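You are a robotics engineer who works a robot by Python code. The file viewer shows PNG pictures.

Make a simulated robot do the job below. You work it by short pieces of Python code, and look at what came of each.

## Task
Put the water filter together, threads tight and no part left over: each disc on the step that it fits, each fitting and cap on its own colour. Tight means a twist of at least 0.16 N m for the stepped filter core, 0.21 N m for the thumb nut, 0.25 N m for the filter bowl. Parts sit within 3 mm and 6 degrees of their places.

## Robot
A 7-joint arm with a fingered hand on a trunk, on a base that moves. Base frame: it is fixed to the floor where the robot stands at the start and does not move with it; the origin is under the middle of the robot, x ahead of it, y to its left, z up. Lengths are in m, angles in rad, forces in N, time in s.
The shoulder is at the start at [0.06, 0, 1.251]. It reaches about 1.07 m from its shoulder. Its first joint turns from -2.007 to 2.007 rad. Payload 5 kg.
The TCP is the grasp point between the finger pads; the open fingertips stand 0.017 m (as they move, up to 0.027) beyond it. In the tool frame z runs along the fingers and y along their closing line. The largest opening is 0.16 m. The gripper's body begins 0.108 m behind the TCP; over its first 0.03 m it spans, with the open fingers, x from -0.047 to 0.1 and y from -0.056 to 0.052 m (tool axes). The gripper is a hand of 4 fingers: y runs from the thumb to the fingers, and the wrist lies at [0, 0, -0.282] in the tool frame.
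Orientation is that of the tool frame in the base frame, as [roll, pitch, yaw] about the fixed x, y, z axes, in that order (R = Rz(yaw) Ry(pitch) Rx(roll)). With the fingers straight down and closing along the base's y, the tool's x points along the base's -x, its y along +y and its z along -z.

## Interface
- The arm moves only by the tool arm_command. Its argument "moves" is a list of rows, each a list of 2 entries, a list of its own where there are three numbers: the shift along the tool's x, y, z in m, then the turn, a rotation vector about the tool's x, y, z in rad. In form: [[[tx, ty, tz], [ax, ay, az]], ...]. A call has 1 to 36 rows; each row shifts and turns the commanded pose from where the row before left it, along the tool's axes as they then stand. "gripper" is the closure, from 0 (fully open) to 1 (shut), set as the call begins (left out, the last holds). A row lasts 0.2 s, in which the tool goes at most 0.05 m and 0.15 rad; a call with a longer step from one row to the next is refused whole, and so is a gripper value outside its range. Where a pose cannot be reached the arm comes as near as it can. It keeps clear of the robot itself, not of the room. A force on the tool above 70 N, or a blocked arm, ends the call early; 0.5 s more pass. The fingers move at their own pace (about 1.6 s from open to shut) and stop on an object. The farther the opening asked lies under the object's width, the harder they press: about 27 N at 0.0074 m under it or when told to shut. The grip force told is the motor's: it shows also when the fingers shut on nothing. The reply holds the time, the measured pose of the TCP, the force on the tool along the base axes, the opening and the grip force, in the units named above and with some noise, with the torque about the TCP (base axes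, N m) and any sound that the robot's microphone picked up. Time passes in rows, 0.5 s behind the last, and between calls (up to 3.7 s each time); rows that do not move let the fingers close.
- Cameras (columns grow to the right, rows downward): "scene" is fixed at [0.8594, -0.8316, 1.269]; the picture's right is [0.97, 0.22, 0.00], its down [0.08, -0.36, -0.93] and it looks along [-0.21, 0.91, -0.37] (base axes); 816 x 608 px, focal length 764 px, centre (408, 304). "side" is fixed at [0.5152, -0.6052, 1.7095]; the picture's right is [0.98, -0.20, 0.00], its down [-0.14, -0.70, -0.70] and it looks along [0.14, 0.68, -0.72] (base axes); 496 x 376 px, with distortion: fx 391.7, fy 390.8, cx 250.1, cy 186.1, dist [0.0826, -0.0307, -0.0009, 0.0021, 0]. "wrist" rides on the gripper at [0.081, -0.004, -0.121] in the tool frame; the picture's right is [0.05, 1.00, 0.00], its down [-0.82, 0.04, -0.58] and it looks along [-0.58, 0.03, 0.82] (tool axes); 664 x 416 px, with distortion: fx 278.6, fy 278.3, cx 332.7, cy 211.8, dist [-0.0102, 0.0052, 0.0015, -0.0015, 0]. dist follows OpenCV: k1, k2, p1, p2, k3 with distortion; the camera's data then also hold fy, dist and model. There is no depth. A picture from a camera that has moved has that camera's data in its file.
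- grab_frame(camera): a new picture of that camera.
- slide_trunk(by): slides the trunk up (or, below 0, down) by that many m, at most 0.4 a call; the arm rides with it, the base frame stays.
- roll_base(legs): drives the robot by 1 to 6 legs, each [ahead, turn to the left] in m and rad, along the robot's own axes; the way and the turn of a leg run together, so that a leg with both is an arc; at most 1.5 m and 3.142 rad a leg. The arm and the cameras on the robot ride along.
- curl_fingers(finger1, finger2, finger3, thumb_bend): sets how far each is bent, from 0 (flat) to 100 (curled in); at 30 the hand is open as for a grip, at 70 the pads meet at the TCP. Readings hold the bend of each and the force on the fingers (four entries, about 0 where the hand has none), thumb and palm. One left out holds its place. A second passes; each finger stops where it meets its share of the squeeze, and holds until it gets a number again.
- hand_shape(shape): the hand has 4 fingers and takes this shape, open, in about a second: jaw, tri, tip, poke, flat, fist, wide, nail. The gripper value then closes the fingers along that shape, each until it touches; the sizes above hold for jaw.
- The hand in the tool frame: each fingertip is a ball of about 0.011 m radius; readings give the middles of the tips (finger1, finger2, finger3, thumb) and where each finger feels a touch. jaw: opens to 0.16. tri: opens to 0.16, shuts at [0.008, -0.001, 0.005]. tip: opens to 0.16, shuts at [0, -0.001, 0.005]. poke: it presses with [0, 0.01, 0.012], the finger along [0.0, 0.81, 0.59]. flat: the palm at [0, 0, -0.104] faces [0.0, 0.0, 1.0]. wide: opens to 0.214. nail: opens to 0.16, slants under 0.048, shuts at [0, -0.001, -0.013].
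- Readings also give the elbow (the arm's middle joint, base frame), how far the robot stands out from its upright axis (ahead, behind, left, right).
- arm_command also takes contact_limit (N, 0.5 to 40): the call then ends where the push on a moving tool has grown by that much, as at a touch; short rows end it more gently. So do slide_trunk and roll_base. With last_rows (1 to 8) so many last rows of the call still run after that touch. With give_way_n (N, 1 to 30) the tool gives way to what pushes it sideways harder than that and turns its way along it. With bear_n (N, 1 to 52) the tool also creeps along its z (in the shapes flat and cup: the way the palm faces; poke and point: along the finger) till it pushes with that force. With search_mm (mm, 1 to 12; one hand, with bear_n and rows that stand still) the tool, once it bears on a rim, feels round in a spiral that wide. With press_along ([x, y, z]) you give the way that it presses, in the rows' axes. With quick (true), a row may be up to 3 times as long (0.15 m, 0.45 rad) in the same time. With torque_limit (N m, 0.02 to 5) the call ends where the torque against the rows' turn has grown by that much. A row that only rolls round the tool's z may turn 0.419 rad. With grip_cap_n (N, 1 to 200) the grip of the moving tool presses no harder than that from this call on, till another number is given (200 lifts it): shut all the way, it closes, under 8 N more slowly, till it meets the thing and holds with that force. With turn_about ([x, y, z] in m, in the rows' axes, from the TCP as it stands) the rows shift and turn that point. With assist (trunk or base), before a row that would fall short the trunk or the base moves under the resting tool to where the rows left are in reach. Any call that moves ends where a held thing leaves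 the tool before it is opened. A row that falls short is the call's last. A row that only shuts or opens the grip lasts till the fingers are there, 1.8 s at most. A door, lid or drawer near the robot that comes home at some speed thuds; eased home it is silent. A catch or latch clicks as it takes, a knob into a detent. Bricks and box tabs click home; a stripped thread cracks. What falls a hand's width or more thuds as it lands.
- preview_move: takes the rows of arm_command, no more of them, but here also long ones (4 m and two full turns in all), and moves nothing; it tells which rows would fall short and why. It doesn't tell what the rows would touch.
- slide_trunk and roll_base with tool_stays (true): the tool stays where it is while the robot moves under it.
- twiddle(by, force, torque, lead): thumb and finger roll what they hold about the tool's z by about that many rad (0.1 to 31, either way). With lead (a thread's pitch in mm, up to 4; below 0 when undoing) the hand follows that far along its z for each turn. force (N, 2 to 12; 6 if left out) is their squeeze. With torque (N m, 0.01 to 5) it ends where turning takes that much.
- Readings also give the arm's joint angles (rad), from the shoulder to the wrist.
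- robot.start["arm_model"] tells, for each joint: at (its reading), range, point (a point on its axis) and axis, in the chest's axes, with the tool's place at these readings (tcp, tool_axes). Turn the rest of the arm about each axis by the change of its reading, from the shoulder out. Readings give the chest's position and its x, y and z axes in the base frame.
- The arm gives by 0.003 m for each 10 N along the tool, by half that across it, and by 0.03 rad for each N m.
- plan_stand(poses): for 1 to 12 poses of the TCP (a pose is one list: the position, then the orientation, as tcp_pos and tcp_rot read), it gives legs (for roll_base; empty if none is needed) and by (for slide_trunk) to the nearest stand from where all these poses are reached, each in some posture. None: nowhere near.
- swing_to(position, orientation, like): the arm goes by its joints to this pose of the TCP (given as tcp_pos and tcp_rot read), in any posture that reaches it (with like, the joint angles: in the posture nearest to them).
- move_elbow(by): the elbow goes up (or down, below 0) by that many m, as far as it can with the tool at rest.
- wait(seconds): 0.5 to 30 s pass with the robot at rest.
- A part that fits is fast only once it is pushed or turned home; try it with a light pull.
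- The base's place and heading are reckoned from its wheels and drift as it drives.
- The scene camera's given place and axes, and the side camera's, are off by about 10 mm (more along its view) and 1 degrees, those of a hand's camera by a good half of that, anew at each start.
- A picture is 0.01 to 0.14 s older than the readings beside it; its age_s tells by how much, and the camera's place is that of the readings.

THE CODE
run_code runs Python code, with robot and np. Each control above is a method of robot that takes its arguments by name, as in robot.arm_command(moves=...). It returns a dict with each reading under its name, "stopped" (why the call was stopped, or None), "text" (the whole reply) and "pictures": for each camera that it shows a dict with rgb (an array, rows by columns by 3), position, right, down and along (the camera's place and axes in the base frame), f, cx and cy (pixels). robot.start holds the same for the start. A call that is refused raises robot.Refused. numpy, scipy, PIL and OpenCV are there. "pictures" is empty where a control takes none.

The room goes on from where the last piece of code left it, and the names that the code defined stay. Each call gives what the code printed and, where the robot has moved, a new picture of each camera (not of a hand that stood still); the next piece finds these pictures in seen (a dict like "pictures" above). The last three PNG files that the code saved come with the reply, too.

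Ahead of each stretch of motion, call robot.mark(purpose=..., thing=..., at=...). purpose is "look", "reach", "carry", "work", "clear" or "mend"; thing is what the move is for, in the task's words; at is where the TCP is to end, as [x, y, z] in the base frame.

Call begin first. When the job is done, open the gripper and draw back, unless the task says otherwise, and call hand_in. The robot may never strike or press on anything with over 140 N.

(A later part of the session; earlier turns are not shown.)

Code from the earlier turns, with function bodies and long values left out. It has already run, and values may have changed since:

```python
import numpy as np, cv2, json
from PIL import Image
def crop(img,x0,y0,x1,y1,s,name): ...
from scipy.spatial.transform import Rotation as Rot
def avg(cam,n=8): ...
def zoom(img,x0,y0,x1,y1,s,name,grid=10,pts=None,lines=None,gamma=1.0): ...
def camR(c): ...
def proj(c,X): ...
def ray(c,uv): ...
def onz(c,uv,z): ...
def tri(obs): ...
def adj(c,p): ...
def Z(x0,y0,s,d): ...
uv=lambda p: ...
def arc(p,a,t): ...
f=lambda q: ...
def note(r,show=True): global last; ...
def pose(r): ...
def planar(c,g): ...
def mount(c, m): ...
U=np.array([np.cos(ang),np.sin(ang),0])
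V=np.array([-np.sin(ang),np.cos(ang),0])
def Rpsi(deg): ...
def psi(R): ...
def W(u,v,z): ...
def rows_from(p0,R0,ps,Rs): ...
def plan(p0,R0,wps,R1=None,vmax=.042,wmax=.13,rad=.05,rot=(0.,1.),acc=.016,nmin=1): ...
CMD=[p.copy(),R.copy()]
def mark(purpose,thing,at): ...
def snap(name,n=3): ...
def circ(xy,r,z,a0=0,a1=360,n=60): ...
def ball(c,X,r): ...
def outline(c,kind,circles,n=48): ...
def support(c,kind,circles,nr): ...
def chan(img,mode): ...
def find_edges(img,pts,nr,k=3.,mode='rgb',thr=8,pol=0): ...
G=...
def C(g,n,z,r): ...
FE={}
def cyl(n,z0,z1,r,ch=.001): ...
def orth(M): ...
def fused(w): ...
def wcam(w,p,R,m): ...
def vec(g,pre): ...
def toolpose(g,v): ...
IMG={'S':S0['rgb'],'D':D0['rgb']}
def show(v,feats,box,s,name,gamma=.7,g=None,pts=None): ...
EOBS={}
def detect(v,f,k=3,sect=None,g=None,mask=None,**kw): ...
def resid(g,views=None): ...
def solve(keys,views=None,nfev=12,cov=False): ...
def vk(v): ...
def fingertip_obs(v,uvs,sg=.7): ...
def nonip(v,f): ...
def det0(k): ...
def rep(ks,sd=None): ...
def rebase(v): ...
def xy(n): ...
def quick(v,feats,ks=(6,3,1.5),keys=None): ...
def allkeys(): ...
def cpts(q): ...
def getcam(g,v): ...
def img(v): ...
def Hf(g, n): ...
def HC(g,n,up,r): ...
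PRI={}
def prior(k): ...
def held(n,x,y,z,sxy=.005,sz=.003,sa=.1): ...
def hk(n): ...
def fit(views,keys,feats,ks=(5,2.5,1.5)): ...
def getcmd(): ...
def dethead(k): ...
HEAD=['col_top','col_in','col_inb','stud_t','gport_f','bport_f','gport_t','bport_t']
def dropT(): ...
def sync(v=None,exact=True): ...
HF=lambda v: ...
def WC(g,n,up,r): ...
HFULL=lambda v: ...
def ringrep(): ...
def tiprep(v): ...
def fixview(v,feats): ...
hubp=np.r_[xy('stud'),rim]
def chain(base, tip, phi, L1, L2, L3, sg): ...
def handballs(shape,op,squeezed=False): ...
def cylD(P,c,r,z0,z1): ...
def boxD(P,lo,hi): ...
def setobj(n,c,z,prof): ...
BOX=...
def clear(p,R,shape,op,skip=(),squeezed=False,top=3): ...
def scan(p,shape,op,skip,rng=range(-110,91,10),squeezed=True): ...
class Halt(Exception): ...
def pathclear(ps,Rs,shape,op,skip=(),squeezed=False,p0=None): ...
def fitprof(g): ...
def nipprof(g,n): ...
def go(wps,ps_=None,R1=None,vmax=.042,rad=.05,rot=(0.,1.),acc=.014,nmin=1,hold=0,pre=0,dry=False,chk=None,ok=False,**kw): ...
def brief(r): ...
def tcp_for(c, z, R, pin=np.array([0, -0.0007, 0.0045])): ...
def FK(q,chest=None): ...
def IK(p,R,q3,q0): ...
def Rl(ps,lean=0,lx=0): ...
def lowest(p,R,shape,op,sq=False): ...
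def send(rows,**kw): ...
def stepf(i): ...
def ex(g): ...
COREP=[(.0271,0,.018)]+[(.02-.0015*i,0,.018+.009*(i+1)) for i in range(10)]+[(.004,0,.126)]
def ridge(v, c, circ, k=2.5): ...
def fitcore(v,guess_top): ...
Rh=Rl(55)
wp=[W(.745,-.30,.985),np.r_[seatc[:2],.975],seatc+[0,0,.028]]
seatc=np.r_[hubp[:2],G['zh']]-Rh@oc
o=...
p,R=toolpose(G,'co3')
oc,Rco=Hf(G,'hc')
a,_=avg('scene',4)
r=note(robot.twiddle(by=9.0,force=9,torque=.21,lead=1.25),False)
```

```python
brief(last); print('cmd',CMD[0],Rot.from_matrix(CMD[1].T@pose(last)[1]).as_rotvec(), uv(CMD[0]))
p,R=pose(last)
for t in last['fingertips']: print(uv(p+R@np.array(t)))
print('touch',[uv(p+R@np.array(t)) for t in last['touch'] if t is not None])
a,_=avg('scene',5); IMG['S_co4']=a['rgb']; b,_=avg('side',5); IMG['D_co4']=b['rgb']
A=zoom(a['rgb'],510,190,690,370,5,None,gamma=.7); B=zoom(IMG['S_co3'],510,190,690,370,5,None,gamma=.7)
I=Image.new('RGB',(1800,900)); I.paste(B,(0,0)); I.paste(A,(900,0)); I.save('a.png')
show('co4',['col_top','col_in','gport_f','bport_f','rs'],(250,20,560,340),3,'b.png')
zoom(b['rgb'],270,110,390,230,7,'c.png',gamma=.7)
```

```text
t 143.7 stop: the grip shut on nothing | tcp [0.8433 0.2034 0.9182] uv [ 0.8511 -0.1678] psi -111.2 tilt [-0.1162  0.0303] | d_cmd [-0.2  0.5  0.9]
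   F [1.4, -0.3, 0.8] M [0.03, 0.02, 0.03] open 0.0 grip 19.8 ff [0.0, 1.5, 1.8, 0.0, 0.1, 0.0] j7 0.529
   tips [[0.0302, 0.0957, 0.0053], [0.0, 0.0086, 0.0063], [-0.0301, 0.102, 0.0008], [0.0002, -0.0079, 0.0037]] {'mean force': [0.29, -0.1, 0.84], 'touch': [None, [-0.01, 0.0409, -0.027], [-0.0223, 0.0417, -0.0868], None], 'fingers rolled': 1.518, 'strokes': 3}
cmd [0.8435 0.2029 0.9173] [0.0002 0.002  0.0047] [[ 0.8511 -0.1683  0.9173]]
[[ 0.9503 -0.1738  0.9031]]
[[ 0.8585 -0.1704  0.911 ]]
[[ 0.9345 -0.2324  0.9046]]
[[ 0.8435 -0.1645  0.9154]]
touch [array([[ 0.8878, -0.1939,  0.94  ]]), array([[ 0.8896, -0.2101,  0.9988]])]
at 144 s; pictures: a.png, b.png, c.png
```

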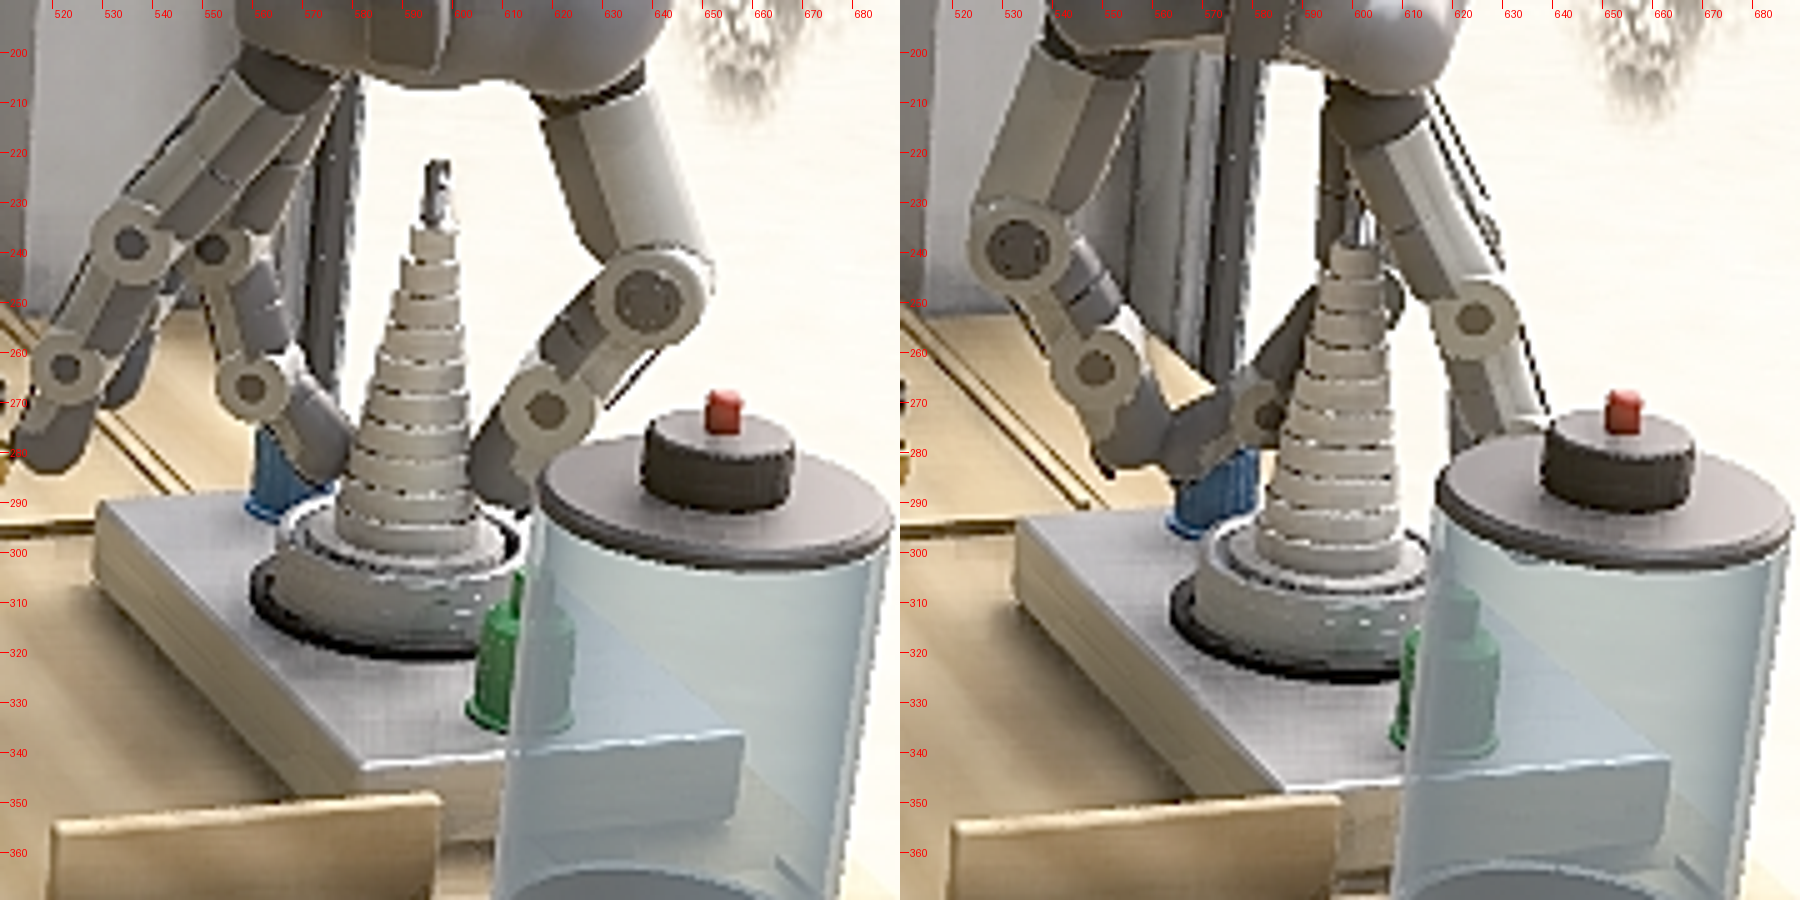

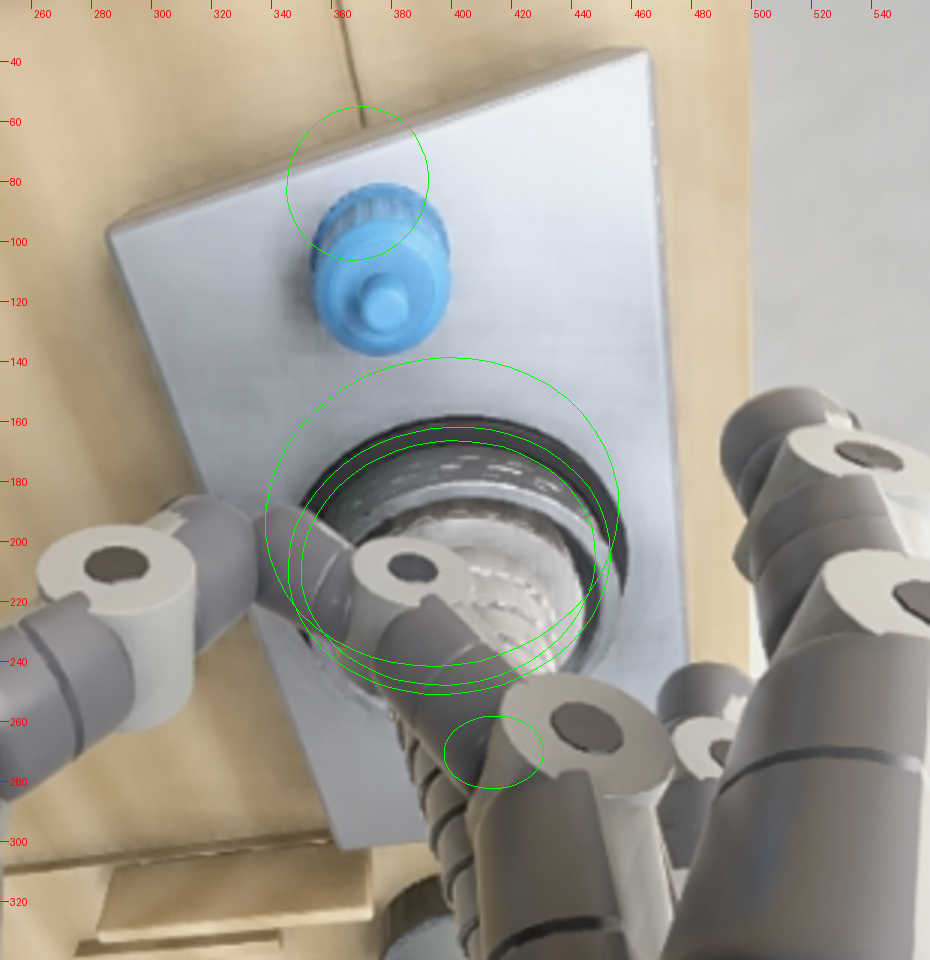

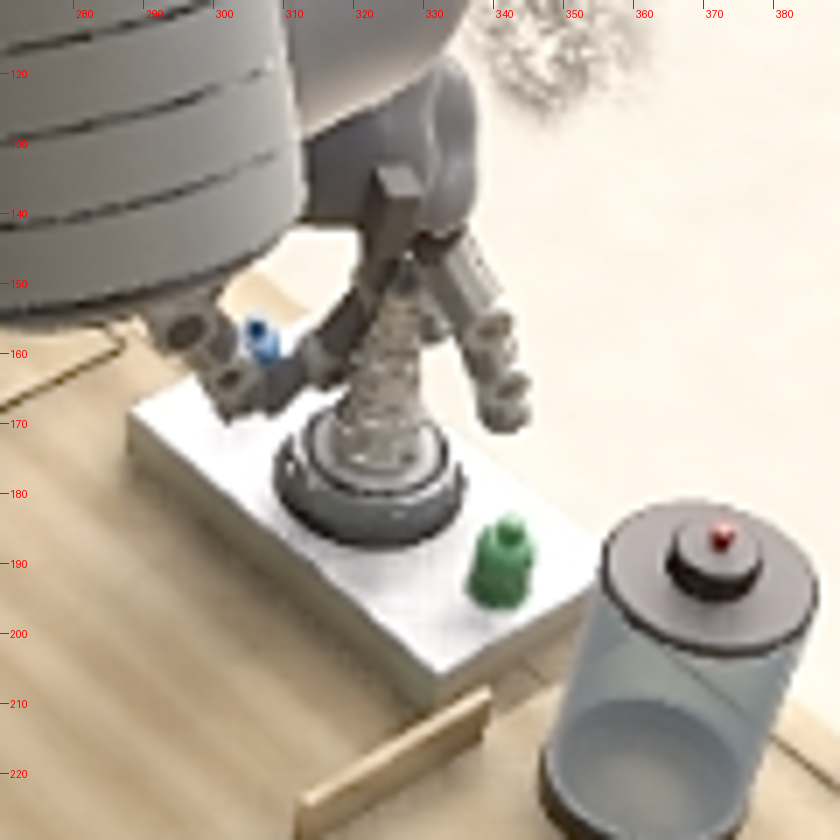

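```python
pz=CMD[0]+[0,0,.112]
mark('mend','stepped filter core',pz)
r=go([pz],vmax=.025,acc=.006)
snap('co5')
```

```text
t 145.7 stop:  | tcp [0.8445 0.2038 1.0297] uv [ 0.8524 -0.1679] psi -111.4 tilt [-0.1142  0.0306] | d_cmd [1.  0.9 0.4]
   F [0.0, -0.4, -0.5] M [0.0, 0.02, -0.01] open 0.0 grip 17.9 ff [0.0, 0.0, 0.1, 0.1, 0.0, 0.1] j7 0.442
   tips [[0.0302, 0.0957, 0.0053], [0.0, 0.0086, 0.0063], [-0.0299, 0.0948, 0.0038], [0.0002, -0.0079, 0.0037]] {}
at 146 s; pictures: scene, wrist, side
```

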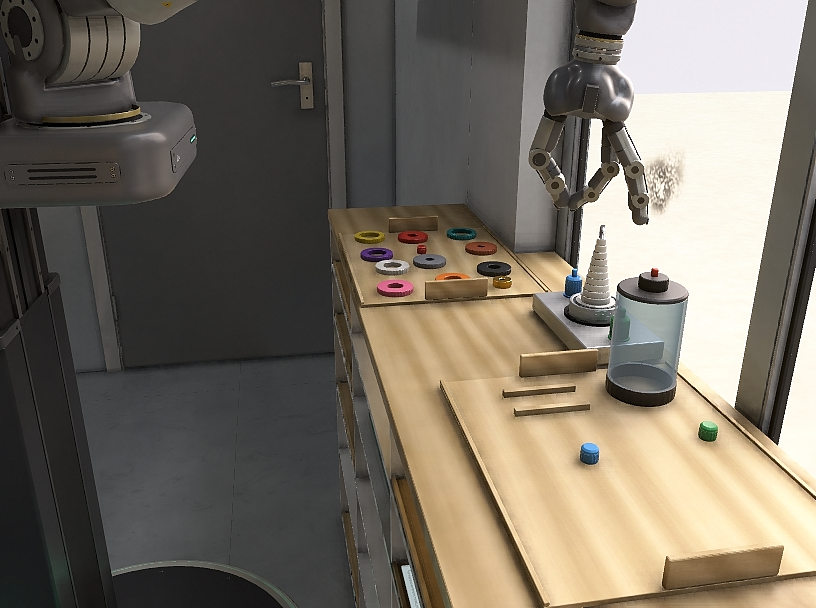

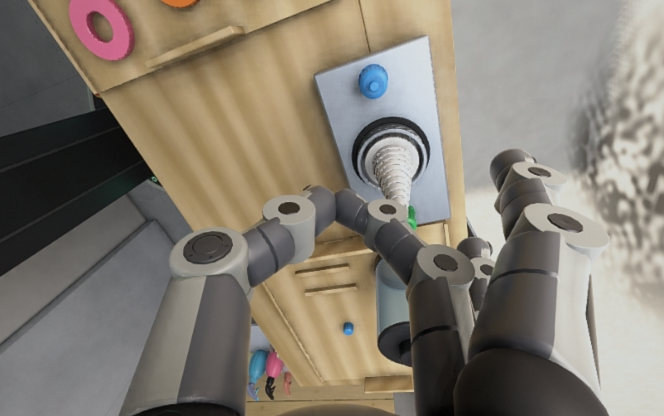

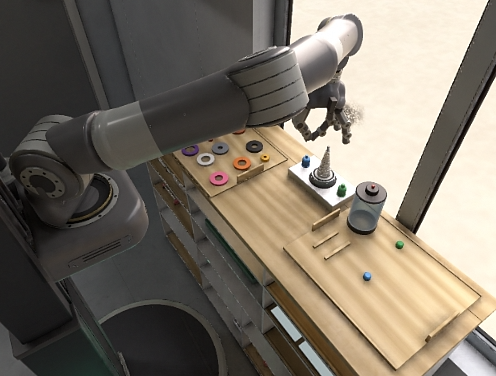

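```python
a,_=avg('scene',5); IMG['S_co5']=a['rgb']
print(FE['gfit'][1](G),'\n',FE['gfit_n'][1](G),'\n',FE['gfit_sh'][1](G),'\n',FE['bfit_n'][1](G), HEAD, BOX['plate'])
OLDHEAD={k:G[k] for k in('stud_x','stud_y','bport_x','bport_y','gport_x','gport_y','rs_x','rs_y')}
A=zoom(img('co5'),300,25,470,245,5,'a.png',gamma=.8)
zoom(a['rgb'],520,215,680,365,6,'b.png',gamma=.7)
```

```text
[(np.float64(0.9678027486342822), np.float64(-0.13747401404047443), np.float64(0.8464608436612984), np.float64(0.011779003454561288)), (np.float64(0.9678027486342822), np.float64(-0.13747401404047443), np.float64(0.8705770153610601), np.float64(0.011779003454561288)), (np.float64(0.9678027486342822), np.float64(-0.13747401404047443), np.float64(0.8741613996678256), np.float64(0.008779003454561288))] 
 [(np.float64(0.9678027486342822), np.float64(-0.13747401404047443), np.float64(0.8741613996678256), np.float64(0.0054542932584984395)), (np.float64(0.9678027486342822), np.float64(-0.13747401404047443), np.float64(0.883465964842758), np.float64(0.0054542932584984395)), (np.float64(0.9678027486342822), np.float64(-0.13747401404047443), np.float64(0.884465964842758), np.float64(0.0044542932584984395))] 
 [(np.float64(0.9678027486342822), np.float64(-0.13747401404047443), np.float64(0.8705770153610601), np.float64(0.011779003454561288))] 
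 [(np.float64(0.9218363720576298), np.float64(-0.08774077780363394), np.float64(0.8741613996678256), np.float64(0.0038723857709101013)), (np.float64(0.9218363720576298), np.float64(-0.08774077780363394), np.float64(0.883465964842758), np.float64(0.0038723857709101013)), (np.float64(0.9218363720576298), np.float64(-0.08774077780363394), np.float64(0.884465964842758), np.float64(0.0028723857709101012))] ['col_top', 'col_in', 'col_inb', 'stud_t', 'gport_f', 'bport_f', 'gport_t', 'bport_t'] ((np.float64(0.8331952637984877), np.float64(-0.2907109772540333), 0), (np.float64(0.9391952637984878), np.float64(-0.0967109772540333), np.float64(0.8679693974492224)))
at 146 s; pictures: a.png, b.png
```

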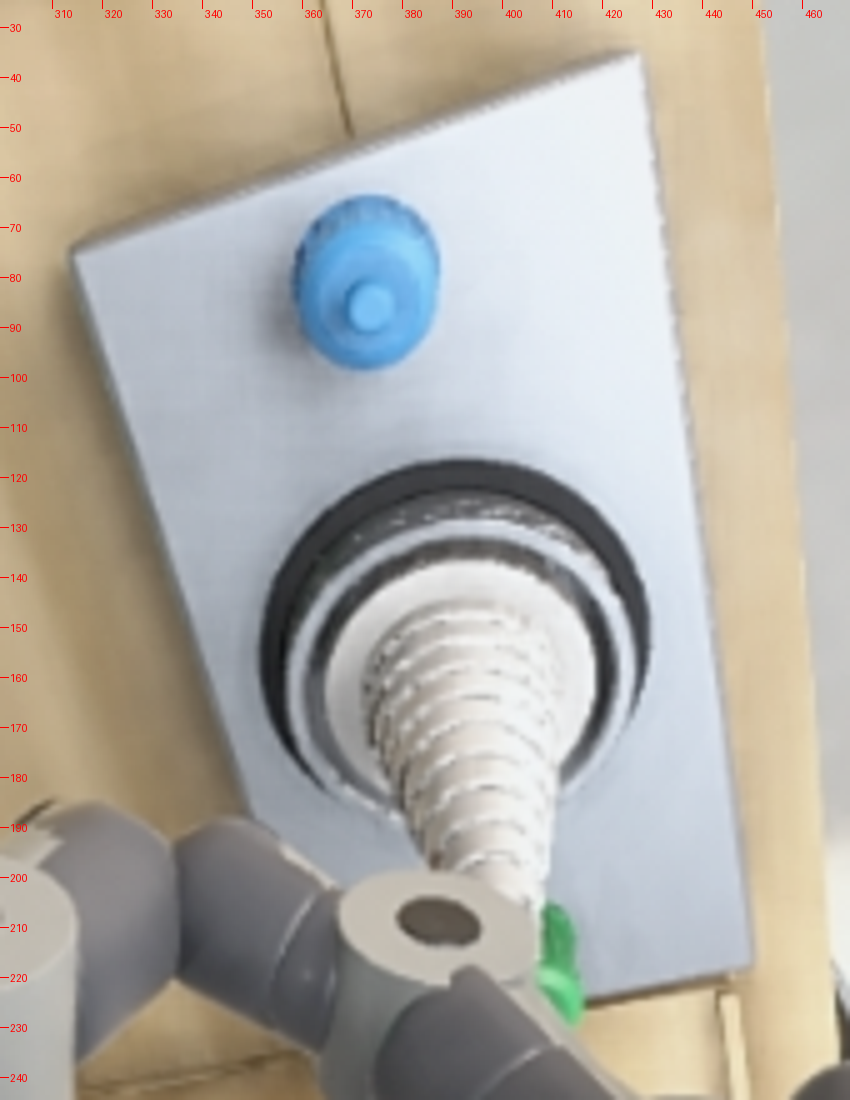

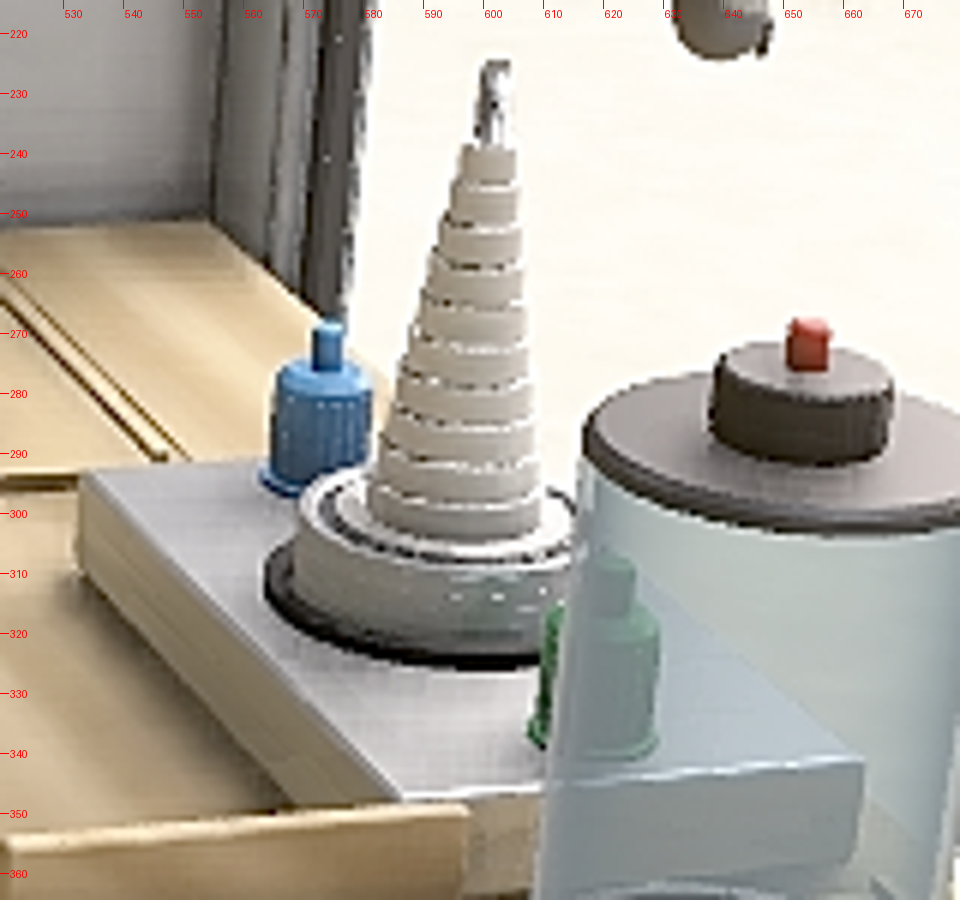

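```python
h0=np.array([OLDHEAD['stud_x'],OLDHEAD['stud_y']])
HOFF={n:np.array([OLDHEAD[n+'_x'],OLDHEAD[n+'_y']])-h0 for n in('stud','bport','gport','rs')}
def hxy(g,n):
    a=g['hd_a']; return np.array([g['hd_x'],g['hd_y']])+np.array([[np.cos(a),-np.sin(a)],[np.sin(a),np.cos(a)]])@HOFF[n]
def HCi(g,n,z,r): return (*hxy(g,n),g['zh']+z,r)
for k in [k for k in EOBS if k[1] in HEAD+['rs','collar','gport_s','bport_s','core_f','core_t']]: del EOBS[k]
G['hd_x'],G['hd_y']=h0+(-.015*V+.002*U)[:2]; G['hd_a']=0.; G['core_z']=.003
for k,s_ in(('hd_x',.02),('hd_y',.02),('hd_a',.1),('core_z',.004)): PRI[k]=(G[k],s_)
HD=['hd_x','hd_y','hd_a']
FE['col_top']=('hull',lambda g:[HCi(g,'stud',g['col_h'],g['col_r'])],{'mode':'rgb','pol':-1})
FE['col_in']=('hull',lambda g:[HCi(g,'stud',g['col_h'],g['col_ri'])],{'mode':'rgb','pol':1})
FE['rs']=('hull',lambda g:[HCi(g,'rs',0,g['rs_r']),HCi(g,'rs',.0035,g['rs_r'])],{'mode':'rgb','pol':1,'thr':10})
def fitf(n): return lambda g:[HCi(g,n,0,g['port_R']),HCi(g,n,g['port_t'],g['port_R']),HCi(g,n,.0011+.0241,.0118),HCi(g,n,.0011+.0277,.0088)]
for n,rn in(('b',.0039),('g',.0055)):
    G['nr_'+n]=rn; G['nz_'+n]=.0391
    FE['m'+n]=('hull',fitf(n+'port'),{'mode':'chroma','thr':4})
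    FE['m'+n+'_t']=('hull',(lambda n:lambda g:[HCi(g,n+'port',g['nz_'+n],g['nr_'+n]-.001)])(n),{'mode':'rgb','pol':-1,'thr':3})
    FE[n+'port_f']=('hull',(lambda n:lambda g:[HCi(g,n+'port',0,g['port_R']),HCi(g,n+'port',g['port_t'],g['port_R'])])(n),{'mode':'chroma','thr':4})
for k,v in dict(st_h0=.0178,st_dh=.009,st_r0=.02,st_dr=.0015,st_top=.1258).items(): G[k]=v
def stepf(i): return lambda g:[HCi(g,'stud',g['core_z']+g['st_h0']+(i+1)*g['st_dh'],g['st_r0']-i*g['st_dr'])]
for i in range(10): FE['step%d'%i]=('hull',stepf(i),{'mode':'rgb'})
FE['core_t']=('hull',lambda g:[HCi(g,'stud',g['core_z']+g['st_top'],g['st_tr'])],{'mode':'rgb','pol':-1})
FE['core_f']=('hull',lambda g:[HCi(g,'stud',g['core_z']+g['st_h0']-.0005,.0268)],{'mode':'rgb','pol':-1})
def synchead():
    global hubp
    for n in HOFF: G[n+'_x'],G[n+'_y']=hxy(G,n)
    hubp=np.r_[hxy(G,'stud'),hubp[2:]]; zh=G['zh']
    for n in('b','g'):
        setobj(n+'port',hxy(G,n+'port'),zh,[(.0138,0,.0012)]); setobj(n+'fit',hxy(G,n+'port'),zh+.0011,[(.0118,0,.0277),(.0055,0,.038)])
    setobj('collar',hubp[:2],zh,[(.0345,0,.0227),(.0412,0,.0035)]); setobj('core',hubp[:2],zh+G['core_z'],COREP)
    u,v=np.ravel(uv(np.r_[hubp[:2],0]))[:2]; e=abs(G['hd_a'])*.097
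    BOX['plate']=((u-.053-e,v-.097-e/2,0),(u+.053+e,v+.097+e/2,zh)); print('hub uv',u,v,'ang',G['hd_a'],'core_z',G['core_z'])
fs=[('co5','rs',[(150,390)]),('co5','mb'),('co5','col_in',[(130,400)]),('co5','core_f',[(130,400)]),('co4','rs',[(220,370)]),('co4','mb'),('co4','col_in',[(230,380)]),('co4','core_f',[(260,380)]),('S_co5','rs',[(80,200)]),('S_co5','mb',[(120,230),(310,380)])]
o=fit(['co4','co5','S_co5'],HD+vk('co4')+vk('co5'),[f for f in fs if f[1]!='core_f'],ks=(7,4,2.5,1.5))
o=fit(['co4','co5','S_co5'],HD+vk('co4')+vk('co5')+['core_z'],fs,ks=(2.5,1.5)); print(o[:2],{k:(round(G[k]*1e3,2),round(o[2][k]*1e3,2)) for k in o[2]})
synchead()
A=show('co5',['rs','mb','mb_t','col_in','core_f','mg'],(330,50,450,230),5,None); B=show('S_co5',['rs','mb','mb_t','col_in','core_f','mg','core_t']+['step%d'%i for i in(0,3,6,9)],(540,215,660,365),6,None)
I=Image.new('RGB',(1320,900)); I.paste(A,(0,0)); I.paste(B,(600,0)); I.save('a.png')
```

```text
(np.float64(67.31003822721529), 286) {'hd_x': (np.float64(892.86), np.float64(0.2)), 'hd_y': (np.float64(182.1), np.float64(0.29)), 'hd_a': (np.float64(-2.27), np.float64(1.62)), 'co4:0': (np.float64(-0.1), np.float64(0.21)), 'co4:1': (np.float64(0.14), np.float64(0.31)), 'co4:2': (np.float64(1.46), np.float64(0.3)), 'co4:3': (np.float64(1.05), np.float64(1.45)), 'co4:4': (np.float64(-0.97), np.float64(1.42)), 'co4:5': (np.float64(-0.41), np.float64(1.33)), 'co5:0': (np.float64(-0.12), np.float64(0.28)), 'co5:1': (np.float64(-0.2), np.float64(0.34)), 'co5:2': (np.float64(0.51), np.float64(0.44)), 'co5:3': (np.float64(0.23), np.float64(1.41)), 'co5:4': (np.float64(-0.15), np.float64(1.38)), 'co5:5': (np.float64(-0.04), np.float64(1.34)), 'core_z': (np.float64(5.5), np.float64(0.24))}
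hub uv 0.8872203990792761 -0.20785363552803598 ang -0.0022680663332907886 core_z 0.0055018380522177356
at 146 s; pictures: a.png
```

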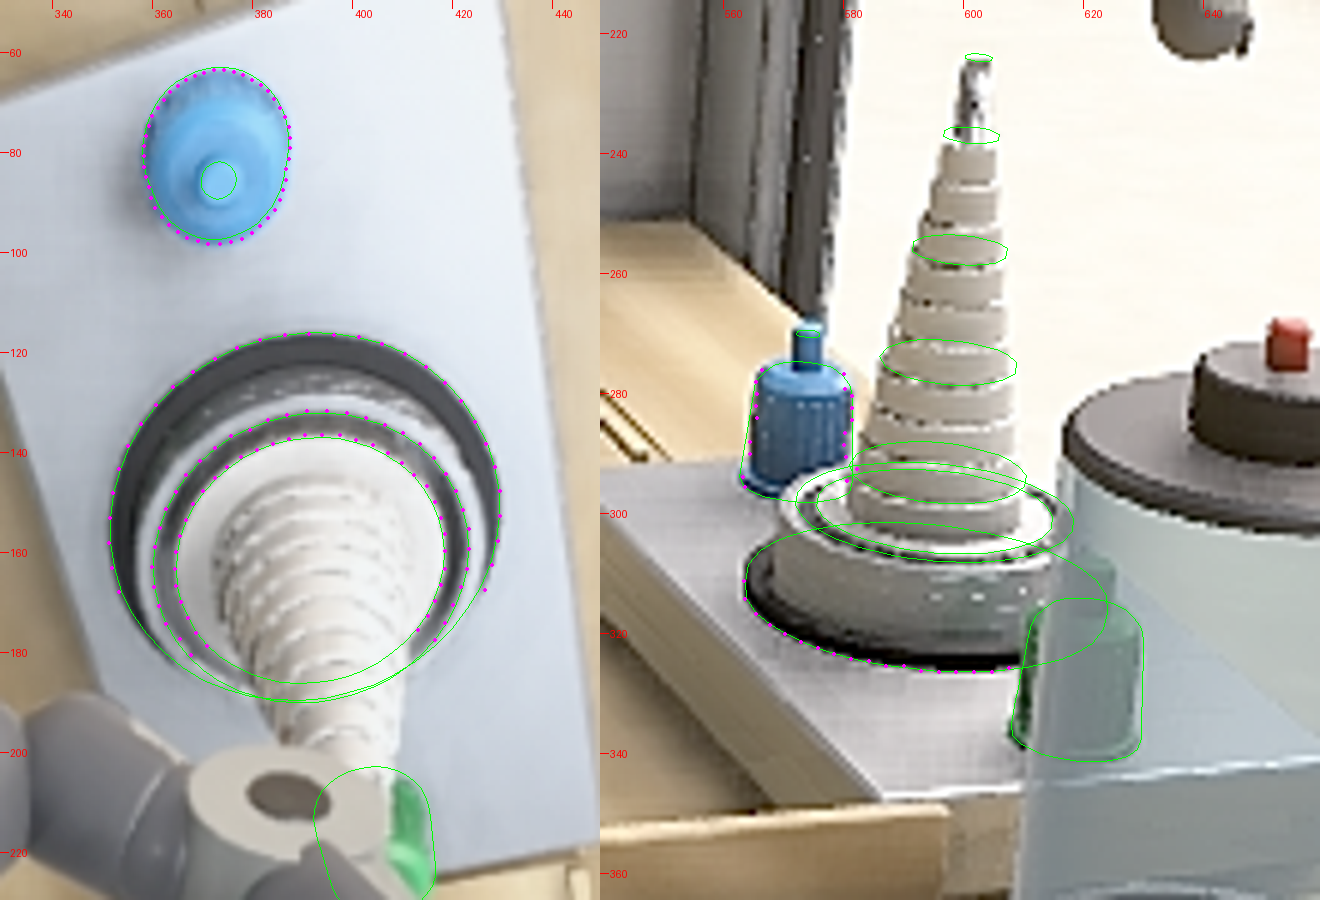

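```python
for ps in range(-150,81,10):
    R=Rl(ps); p_=tcp_for(hubp[:2],G['zh']+.005+.0425,R)
    print(ps,clear(p_,R,'jaw',.034,['plate','core','collar'],False,2),clear(p_,R,'jaw',.044,['plate','core','collar'],False,1))
print(BOX['pane'])
zoom(img('co5'),400,0,664,416,2,'a.png',gamma=.8)
```

```text
-150 [(-10.2, 'pane', 'cam'), (18.4, 'gfit', 'f3')] [(-10.2, 'pane', 'cam')]
-140 [(-1.1, 'pane', 'cam'), (17.5, 'gfit', 'f3')] [(-1.1, 'pane', 'cam')]
-130 [(10.4, 'pane', 'cam'), (18.8, 'gfit', 'f3')] [(10.4, 'pane', 'cam')]
-120 [(10.5, 'pane', 'f1'), (20.6, 'gfit', 'f3')] [(8.8, 'pane', 'f1')]
-110 [(10.5, 'pane', 'f1'), (24.3, 'gfit', 'f3')] [(8.7, 'pane', 'f1')]
-100 [(12.7, 'pane', 'f1'), (29.4, 'gfit', 'f3')] [(10.7, 'pane', 'f1')]
-90 [(16.9, 'pane', 'f2'), (35.6, 'gfit', 'f3')] [(14.9, 'pane', 'f1')]
-80 [(12.7, 'pane', 'f3'), (30.6, 'bfit', 'f1')] [(10.7, 'pane', 'f3')]
-70 [(10.5, 'pane', 'f3'), (25.4, 'bfit', 'f1')] [(8.7, 'pane', 'f3')]
-60 [(10.5, 'pane', 'f3'), (21.6, 'bfit', 'f1')] [(8.8, 'pane', 'f3')]
-50 [(12.6, 'pane', 'f3'), (19.7, 'bfit', 'f1')] [(11.1, 'pane', 'f3')]
-40 [(16.7, 'pane', 'f3'), (18.4, 'bfit', 'f1')] [(15.5, 'pane', 'f3')]
-30 [(19.0, 'bfit', 'f1'), (22.9, 'pane', 'box')] [(16.1, 'bfit', 'f1')]
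-20 [(22.1, 'bfit', 'f1'), (24.2, 'pane', 'box')] [(19.3, 'bfit', 'f1')]
-10 [(26.5, 'bfit', 'f2'), (27.2, 'pane', 'box')] [(23.9, 'bfit', 'f2')]
0 [(25.4, 'bfit', 'f2'), (26.5, 'gfit', 'th')] [(22.7, 'bfit', 'f2')]
10 [(26.6, 'bfit', 'f2'), (27.4, 'gfit', 'th')] [(24.0, 'bfit', 'f2')]
20 [(22.0, 'bfit', 'f3'), (30.2, 'gfit', 'th')] [(19.2, 'bfit', 'f3')]
30 [(19.0, 'bfit', 'f3'), (30.0, 'pane', 'body')] [(16.1, 'bfit', 'f3')]
40 [(18.4, 'bfit', 'f3'), (26.6, 'pane', 'th')] [(15.9, 'bfit', 'f3')]
50 [(17.9, 'pane', 'th'), (19.7, 'bfit', 'f3')] [(15.9, 'pane', 'th')]
60 [(11.1, 'pane', 'th'), (21.7, 'bfit', 'f3')] [(8.8, 'pane', 'th')]
70 [(6.3, 'pane', 'th'), (25.5, 'bfit', 'f3')] [(3.9, 'pane', 'th')]
80 [(3.6, 'pane', 'th'), (30.7, 'bfit', 'f3')] [(1.1, 'pane', 'th')]
((0.981, -2, 0), (2, 2, 3))
at 146 s; pictures: a.png
```

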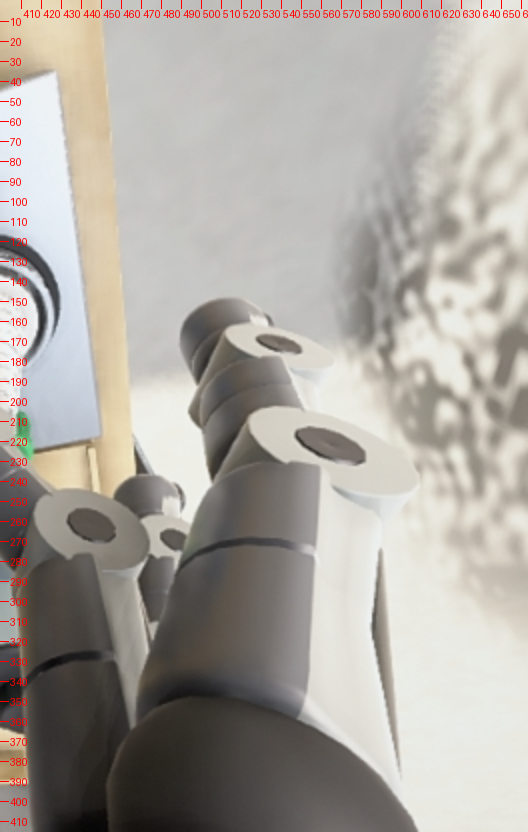

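```python
def roll_rows(ang,vmax=.36,acc=.12,shift=None):
    # smooth roll about the tool's z; optional total shift (base frame) spread along it
    n=1
    while True:
        w=np.minimum(np.minimum(np.arange(1,n+1),np.arange(n,0,-1))*acc,vmax)
        if w.sum()>=abs(ang): break
        n+=1
    w=w/w.sum(); R=CMD[1].copy(); rows=[]
    for f in w:
        t=np.zeros(3) if shift is None else R.T@np.array(shift)*f
        rows.append([[float(x) for x in t],[0,0,float(ang*f)]]); R=R@Rot.from_rotvec([0,0,ang*f]).as_matrix()
    return rows
def psi_of(R): return np.degrees(np.arctan2(-R[:,1]@U,R[:,1]@V))
pk=np.r_[hubp[:2],G['zh']+G['core_z']+.0425+.0045-.001]
mark('mend','stepped filter core',pk)
p1=W(.846,-.185,1.035); R1=Rl(psi_of(CMD[1]))
rows=rows_from(CMD[0],CMD[1],[(CMD[0]+p1)/2,p1],[CMD[1]@Rot.from_rotvec(Rot.from_matrix(CMD[1].T@R1).as_rotvec()/2).as_matrix(),R1])
sv=[CMD[0].copy(),CMD[1].copy()]; CMD[:]=[p1,R1]
rows+=roll_rows(-np.radians(55-psi_of(R1)),shift=W(.858,-.2,1.035)-p1); CMD[:]=sv
# clearance along the rows
def rows_poses(rows):
    p,R=CMD[0].copy(),CMD[1].copy(); ps=[];Rs=[]
    for t,a in rows: p=p+R@np.array(t); R=R@Rot.from_rotvec(a).as_matrix(); ps.append(p);Rs.append(R)
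    return ps,Rs
ps,Rs=rows_poses(rows); print(len(rows),pathclear(ps,Rs,'tip',0.,[],True), clear(ps[-1],Rs[-1],'jaw',.16), robot.preview_move(moves=rows)['text'].split('\n')[0])
```

```text
13 [(-7.2, 'pane', 'f1', 1), (18.6, 'core', 'th', 13), (114.4, 'bfit', 'f2', 1), (115.9, 'bowl', 'f3', 2)] [(29.2, 'pane', 'th'), (57.0, 'core', 'th'), (111.7, 'bowl', 'th')] every row is in reach
at 146 s; pictures: scene, wrist, side
```

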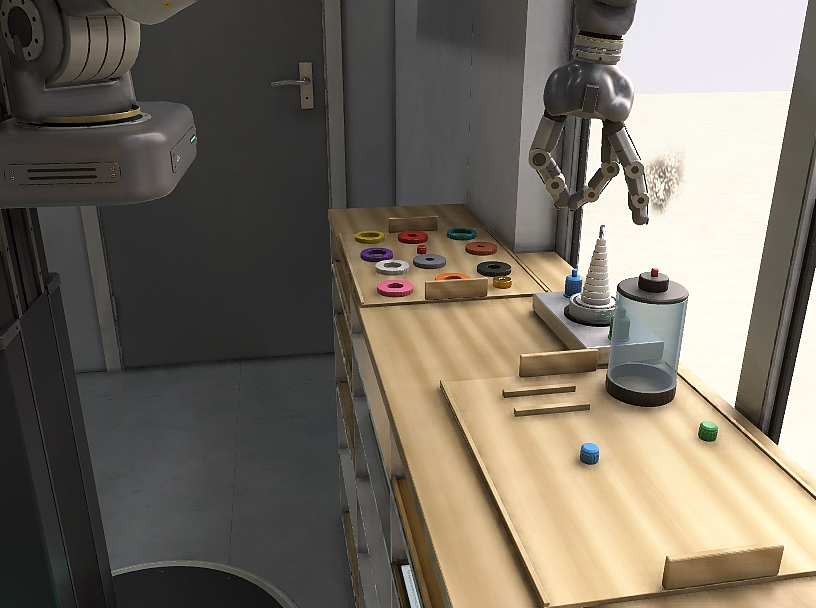

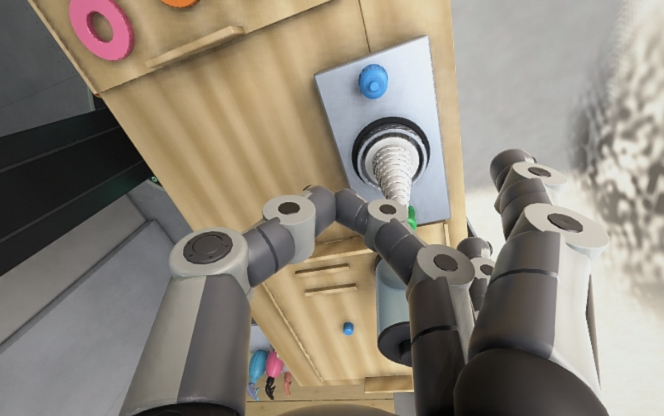

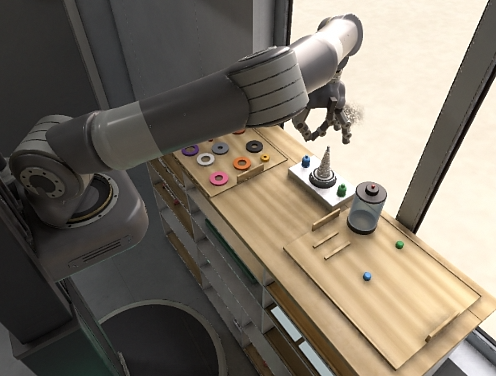

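```python
p1=W(.833,-.18,1.035)
rows=rows_from(CMD[0],CMD[1],[(CMD[0]+p1)/2,p1],[CMD[1]@Rot.from_rotvec(Rot.from_matrix(CMD[1].T@R1).as_rotvec()/2).as_matrix(),R1])
sv=[CMD[0].copy(),CMD[1].copy()]; CMD[:]=[p1,R1]
rows+=roll_rows(-np.radians(55-psi_of(R1)),shift=W(.86,-.2,1.033)-p1); CMD[:]=sv
r=send(rows)
snap('co6',1)
r=note(robot.hand_shape(shape='jaw'),False); brief(r)
wp=[np.r_[pk[:2],1.025],pk]
ps,Rs=plan(CMD[0],CMD[1],wp,None,vmax=.03,rad=.02,acc=.008)
print(pathclear(ps,Rs,'jaw',lambda i:max(.046,.16-.1*max(0,.2*(i+3)-.3)),[],False))
```

```text
Traceback (most recent call last):
  File "code101", line 6, in <module>
    r=send(rows)
  File "code74", line 3, in send
    r=note(robot.arm_command(moves=rows,**kw),False)
           ~~~~~~~~~~~~~~~~~^^^^^^^^^^^^^^^^^
Refused: row 4 steps farther than a row can; nothing moved
at 146 s; pictures: scene, wrist, side
```

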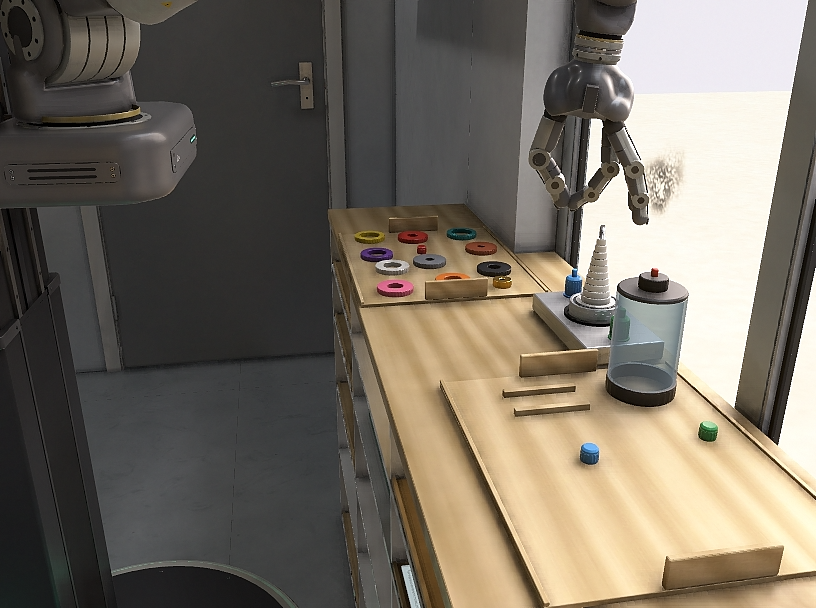

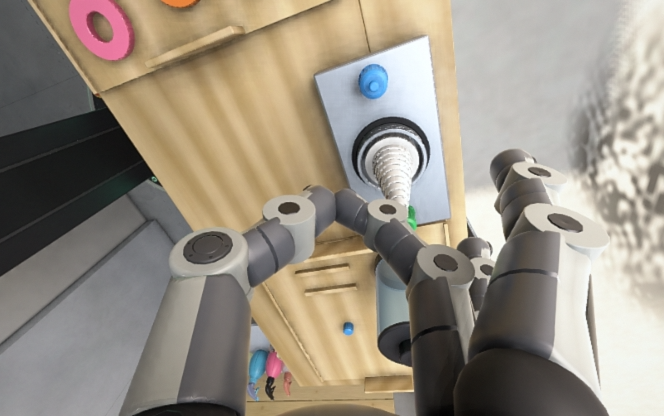

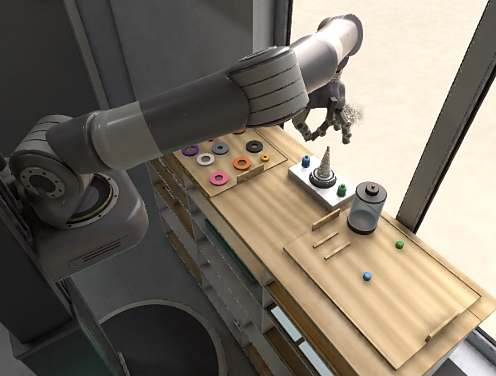

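```python
p1=W(.836,-.195,1.033)
rows=rows_from(CMD[0],CMD[1],[(CMD[0]+p1)/2,p1],[CMD[1]@Rot.from_rotvec(Rot.from_matrix(CMD[1].T@R1).as_rotvec()/2).as_matrix(),R1])
rows+=roll_rows(-np.radians(55-psi_of(R1)))
r=send(rows)
snap('co6',1)
r=note(robot.hand_shape(shape='jaw'),False); brief(r)
wp=[np.r_[pk[:2],1.025],pk]
ps,Rs=plan(CMD[0],CMD[1],wp,None,vmax=.03,rad=.02,acc=.006)
print(len(ps),pathclear(ps,Rs,'jaw',lambda i:max(.046,.16-.1*max(0,.2*(i+1)-.15)),[],False))
```

```text
t 148.7 stop:  | tcp [0.8415 0.1722 1.0327] uv [ 0.8364 -0.1954] psi 54.9 tilt [-0.0053  0.002 ] | d_cmd [ 0.5 -0.2 -0.3]
   F [0.1, -0.4, -0.3] M [0.01, 0.01, 0.03] open 0.0 grip 18.1 ff [0.0, 0.0, 0.0, 0.1, 0.1, 0.0] j7 -2.349
   tips [[0.0302, 0.0957, 0.0053], [0.0, 0.0086, 0.0063], [-0.0299, 0.0948, 0.0038], [0.0002, -0.0079, 0.0037]] {}
t 149.6 stop:  | tcp [0.8413 0.1723 1.0331] uv [ 0.8363 -0.1952] psi 54.7 tilt [-0.0053  0.002 ] | d_cmd [ 0.3 -0.1  0.1]
   F [0.0, 0.2, -0.4] M [-0.02, 0.01, 0.0] open 0.1592 grip 0.0 ff [0.1, 0.1, 0.1, 0.1, 0.1, 0.0] j7 -2.346
   tips [[0.0298, 0.0905, 0.0065], [0.0, 0.0767, 0.0103], [-0.0301, 0.0914, 0.0063], [-0.0006, -0.0839, 0.0082]] {}
10 [(5.0, 'core', 'f2', 10), (9.4, 'pane', 'th', 5), (10.8, 'collar', 'th', 10), (18.6, 'bfit', 'f3', 10)]
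at 150 s; pictures: scene, wrist, side
```

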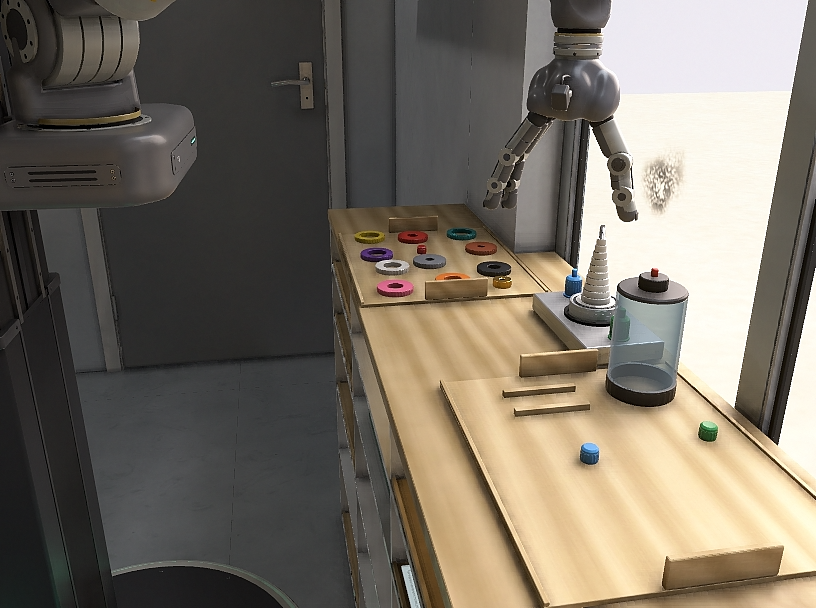

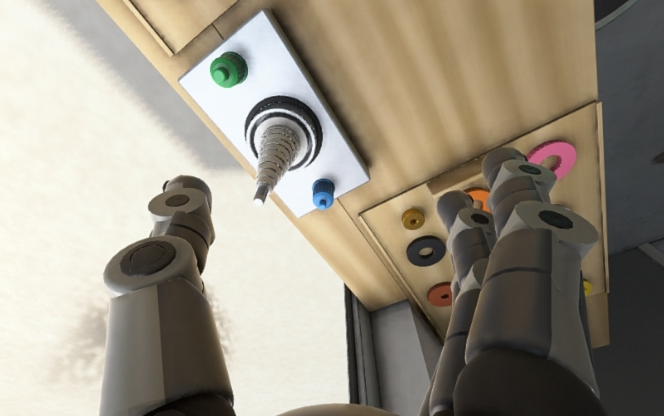

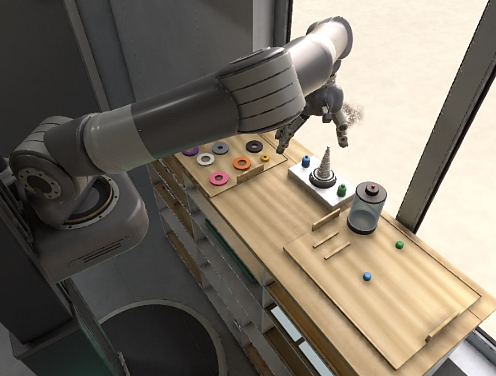

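```python
snap('co7')
fs7=[('co7','rs',[(150,400)]),('co7','mb'),('co7','mg'),('co7','col_in',[(170,400)]),('co7','core_f',[(170,400)])]
o=fit(['co7'],vk('co7'),fs7,ks=(3,2))
vs=['co4','co5','S_co5','co7']
o=fit(vs,HD+vk('co4')+vk('co5')+vk('co7')+['core_z'],fs+fs7,ks=(1.5,)); print(o[:2],{k:(round(G[k]*1e3,2),round(o[2][k]*1e3,2)) for k in HD+['core_z']+vk('co7')[:3]})
synchead()
pk=np.r_[hubp[:2],G['zh']+G['core_z']+.0425+.0045-.0015]
wp=[np.r_[pk[:2]-.012*U[:2],.995],pk+[0,0,.04],pk]
opf=lambda i:max(.046,.16-.1*max(0,.2*(i+1)-.15))
r=go(wp,R1=Rl(55),vmax=.022,rad=.02,acc=.005,chk=('jaw',opf,[],False),gripper=1-.046/.16)
snap('co8')
def fithead(v,extra=(),keys=(),ks=(2.5,1.5),fe=None):
    fe=fe or [('rs',[(170,370)]),('col_in',[(200,340)])]
    o=fit([v],vk(v)+list(keys),[(v,*f) for f in list(fe)+list(extra)],ks=ks)
    p,R=toolpose(G,v); print(v,o[:2],'tool-CMD',((p-CMD[0])*1e3).round(2),'hub in tool',(R.T@(np.r_[hubp[:2],p[2]]-p)*1e3).round(2),{k:round(G[k]*1e3,2) for k in keys}); return p,R
p,R=fithead('co8',[('mg',),('core_t',),('core_f',[(200,340)])],['core_z'])
show('co8',['rs','mg','mg_t','col_in','core_f','core_t']+['step%d'%i for i in(0,3,6,9)],(200,30,440,370),3,'a.png')
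```

```text
(np.float64(85.76101565409728), 469) {'hd_x': (np.float64(892.76), np.float64(0.18)), 'hd_y': (np.float64(182.01), np.float64(0.26)), 'hd_a': (np.float64(-4.43), np.float64(1.31)), 'core_z': (np.float64(5.49), np.float64(0.22)), 'co7:0': (np.float64(0.32), np.float64(0.27)), 'co7:1': (np.float64(0.42), np.float64(0.32)), 'co7:2': (np.float64(-0.24), np.float64(0.32))}
hub uv 0.8870917605909643 -0.20789011788318598 ang -0.004433097206063583 core_z 0.005489953277642505
10 rows; clearance [(4.9, 'core', 'f2', 10), (10.3, 'collar', 'f2', 10), (11.2, 'pane', 'th', 8), (18.3, 'bfit', 'f3', 10)]
every row is in reach
t 152.1 stop:  | tcp [0.8924 0.183  0.9186] uv [ 0.8872 -0.2068] psi 55.0 tilt [-0.0031 -0.0025] | d_cmd [-0.4  1.  -0.4]
   F [0.3, -0.4, 0.2] M [-0.01, -0.01, 0.02] open 0.0467 grip 0.1 ff [0.0, 0.1, 0.0, 0.0, 0.0, 0.0] j7 -2.372
   tips [[0.0302, 0.0323, 0.0069], [-0.0004, 0.0322, 0.006], [-0.0304, 0.0321, 0.0058], [-0.0006, -0.0375, 0.0033]] {}
co8 (np.float64(30.838184399990507), 127) tool-CMD [-1.39  1.09 -0.16] hub in tool [ 0.83 -1.56  0.  ] {'core_z': np.float64(4.86)}
at 152 s; pictures: scene, wrist, side, a.png
```

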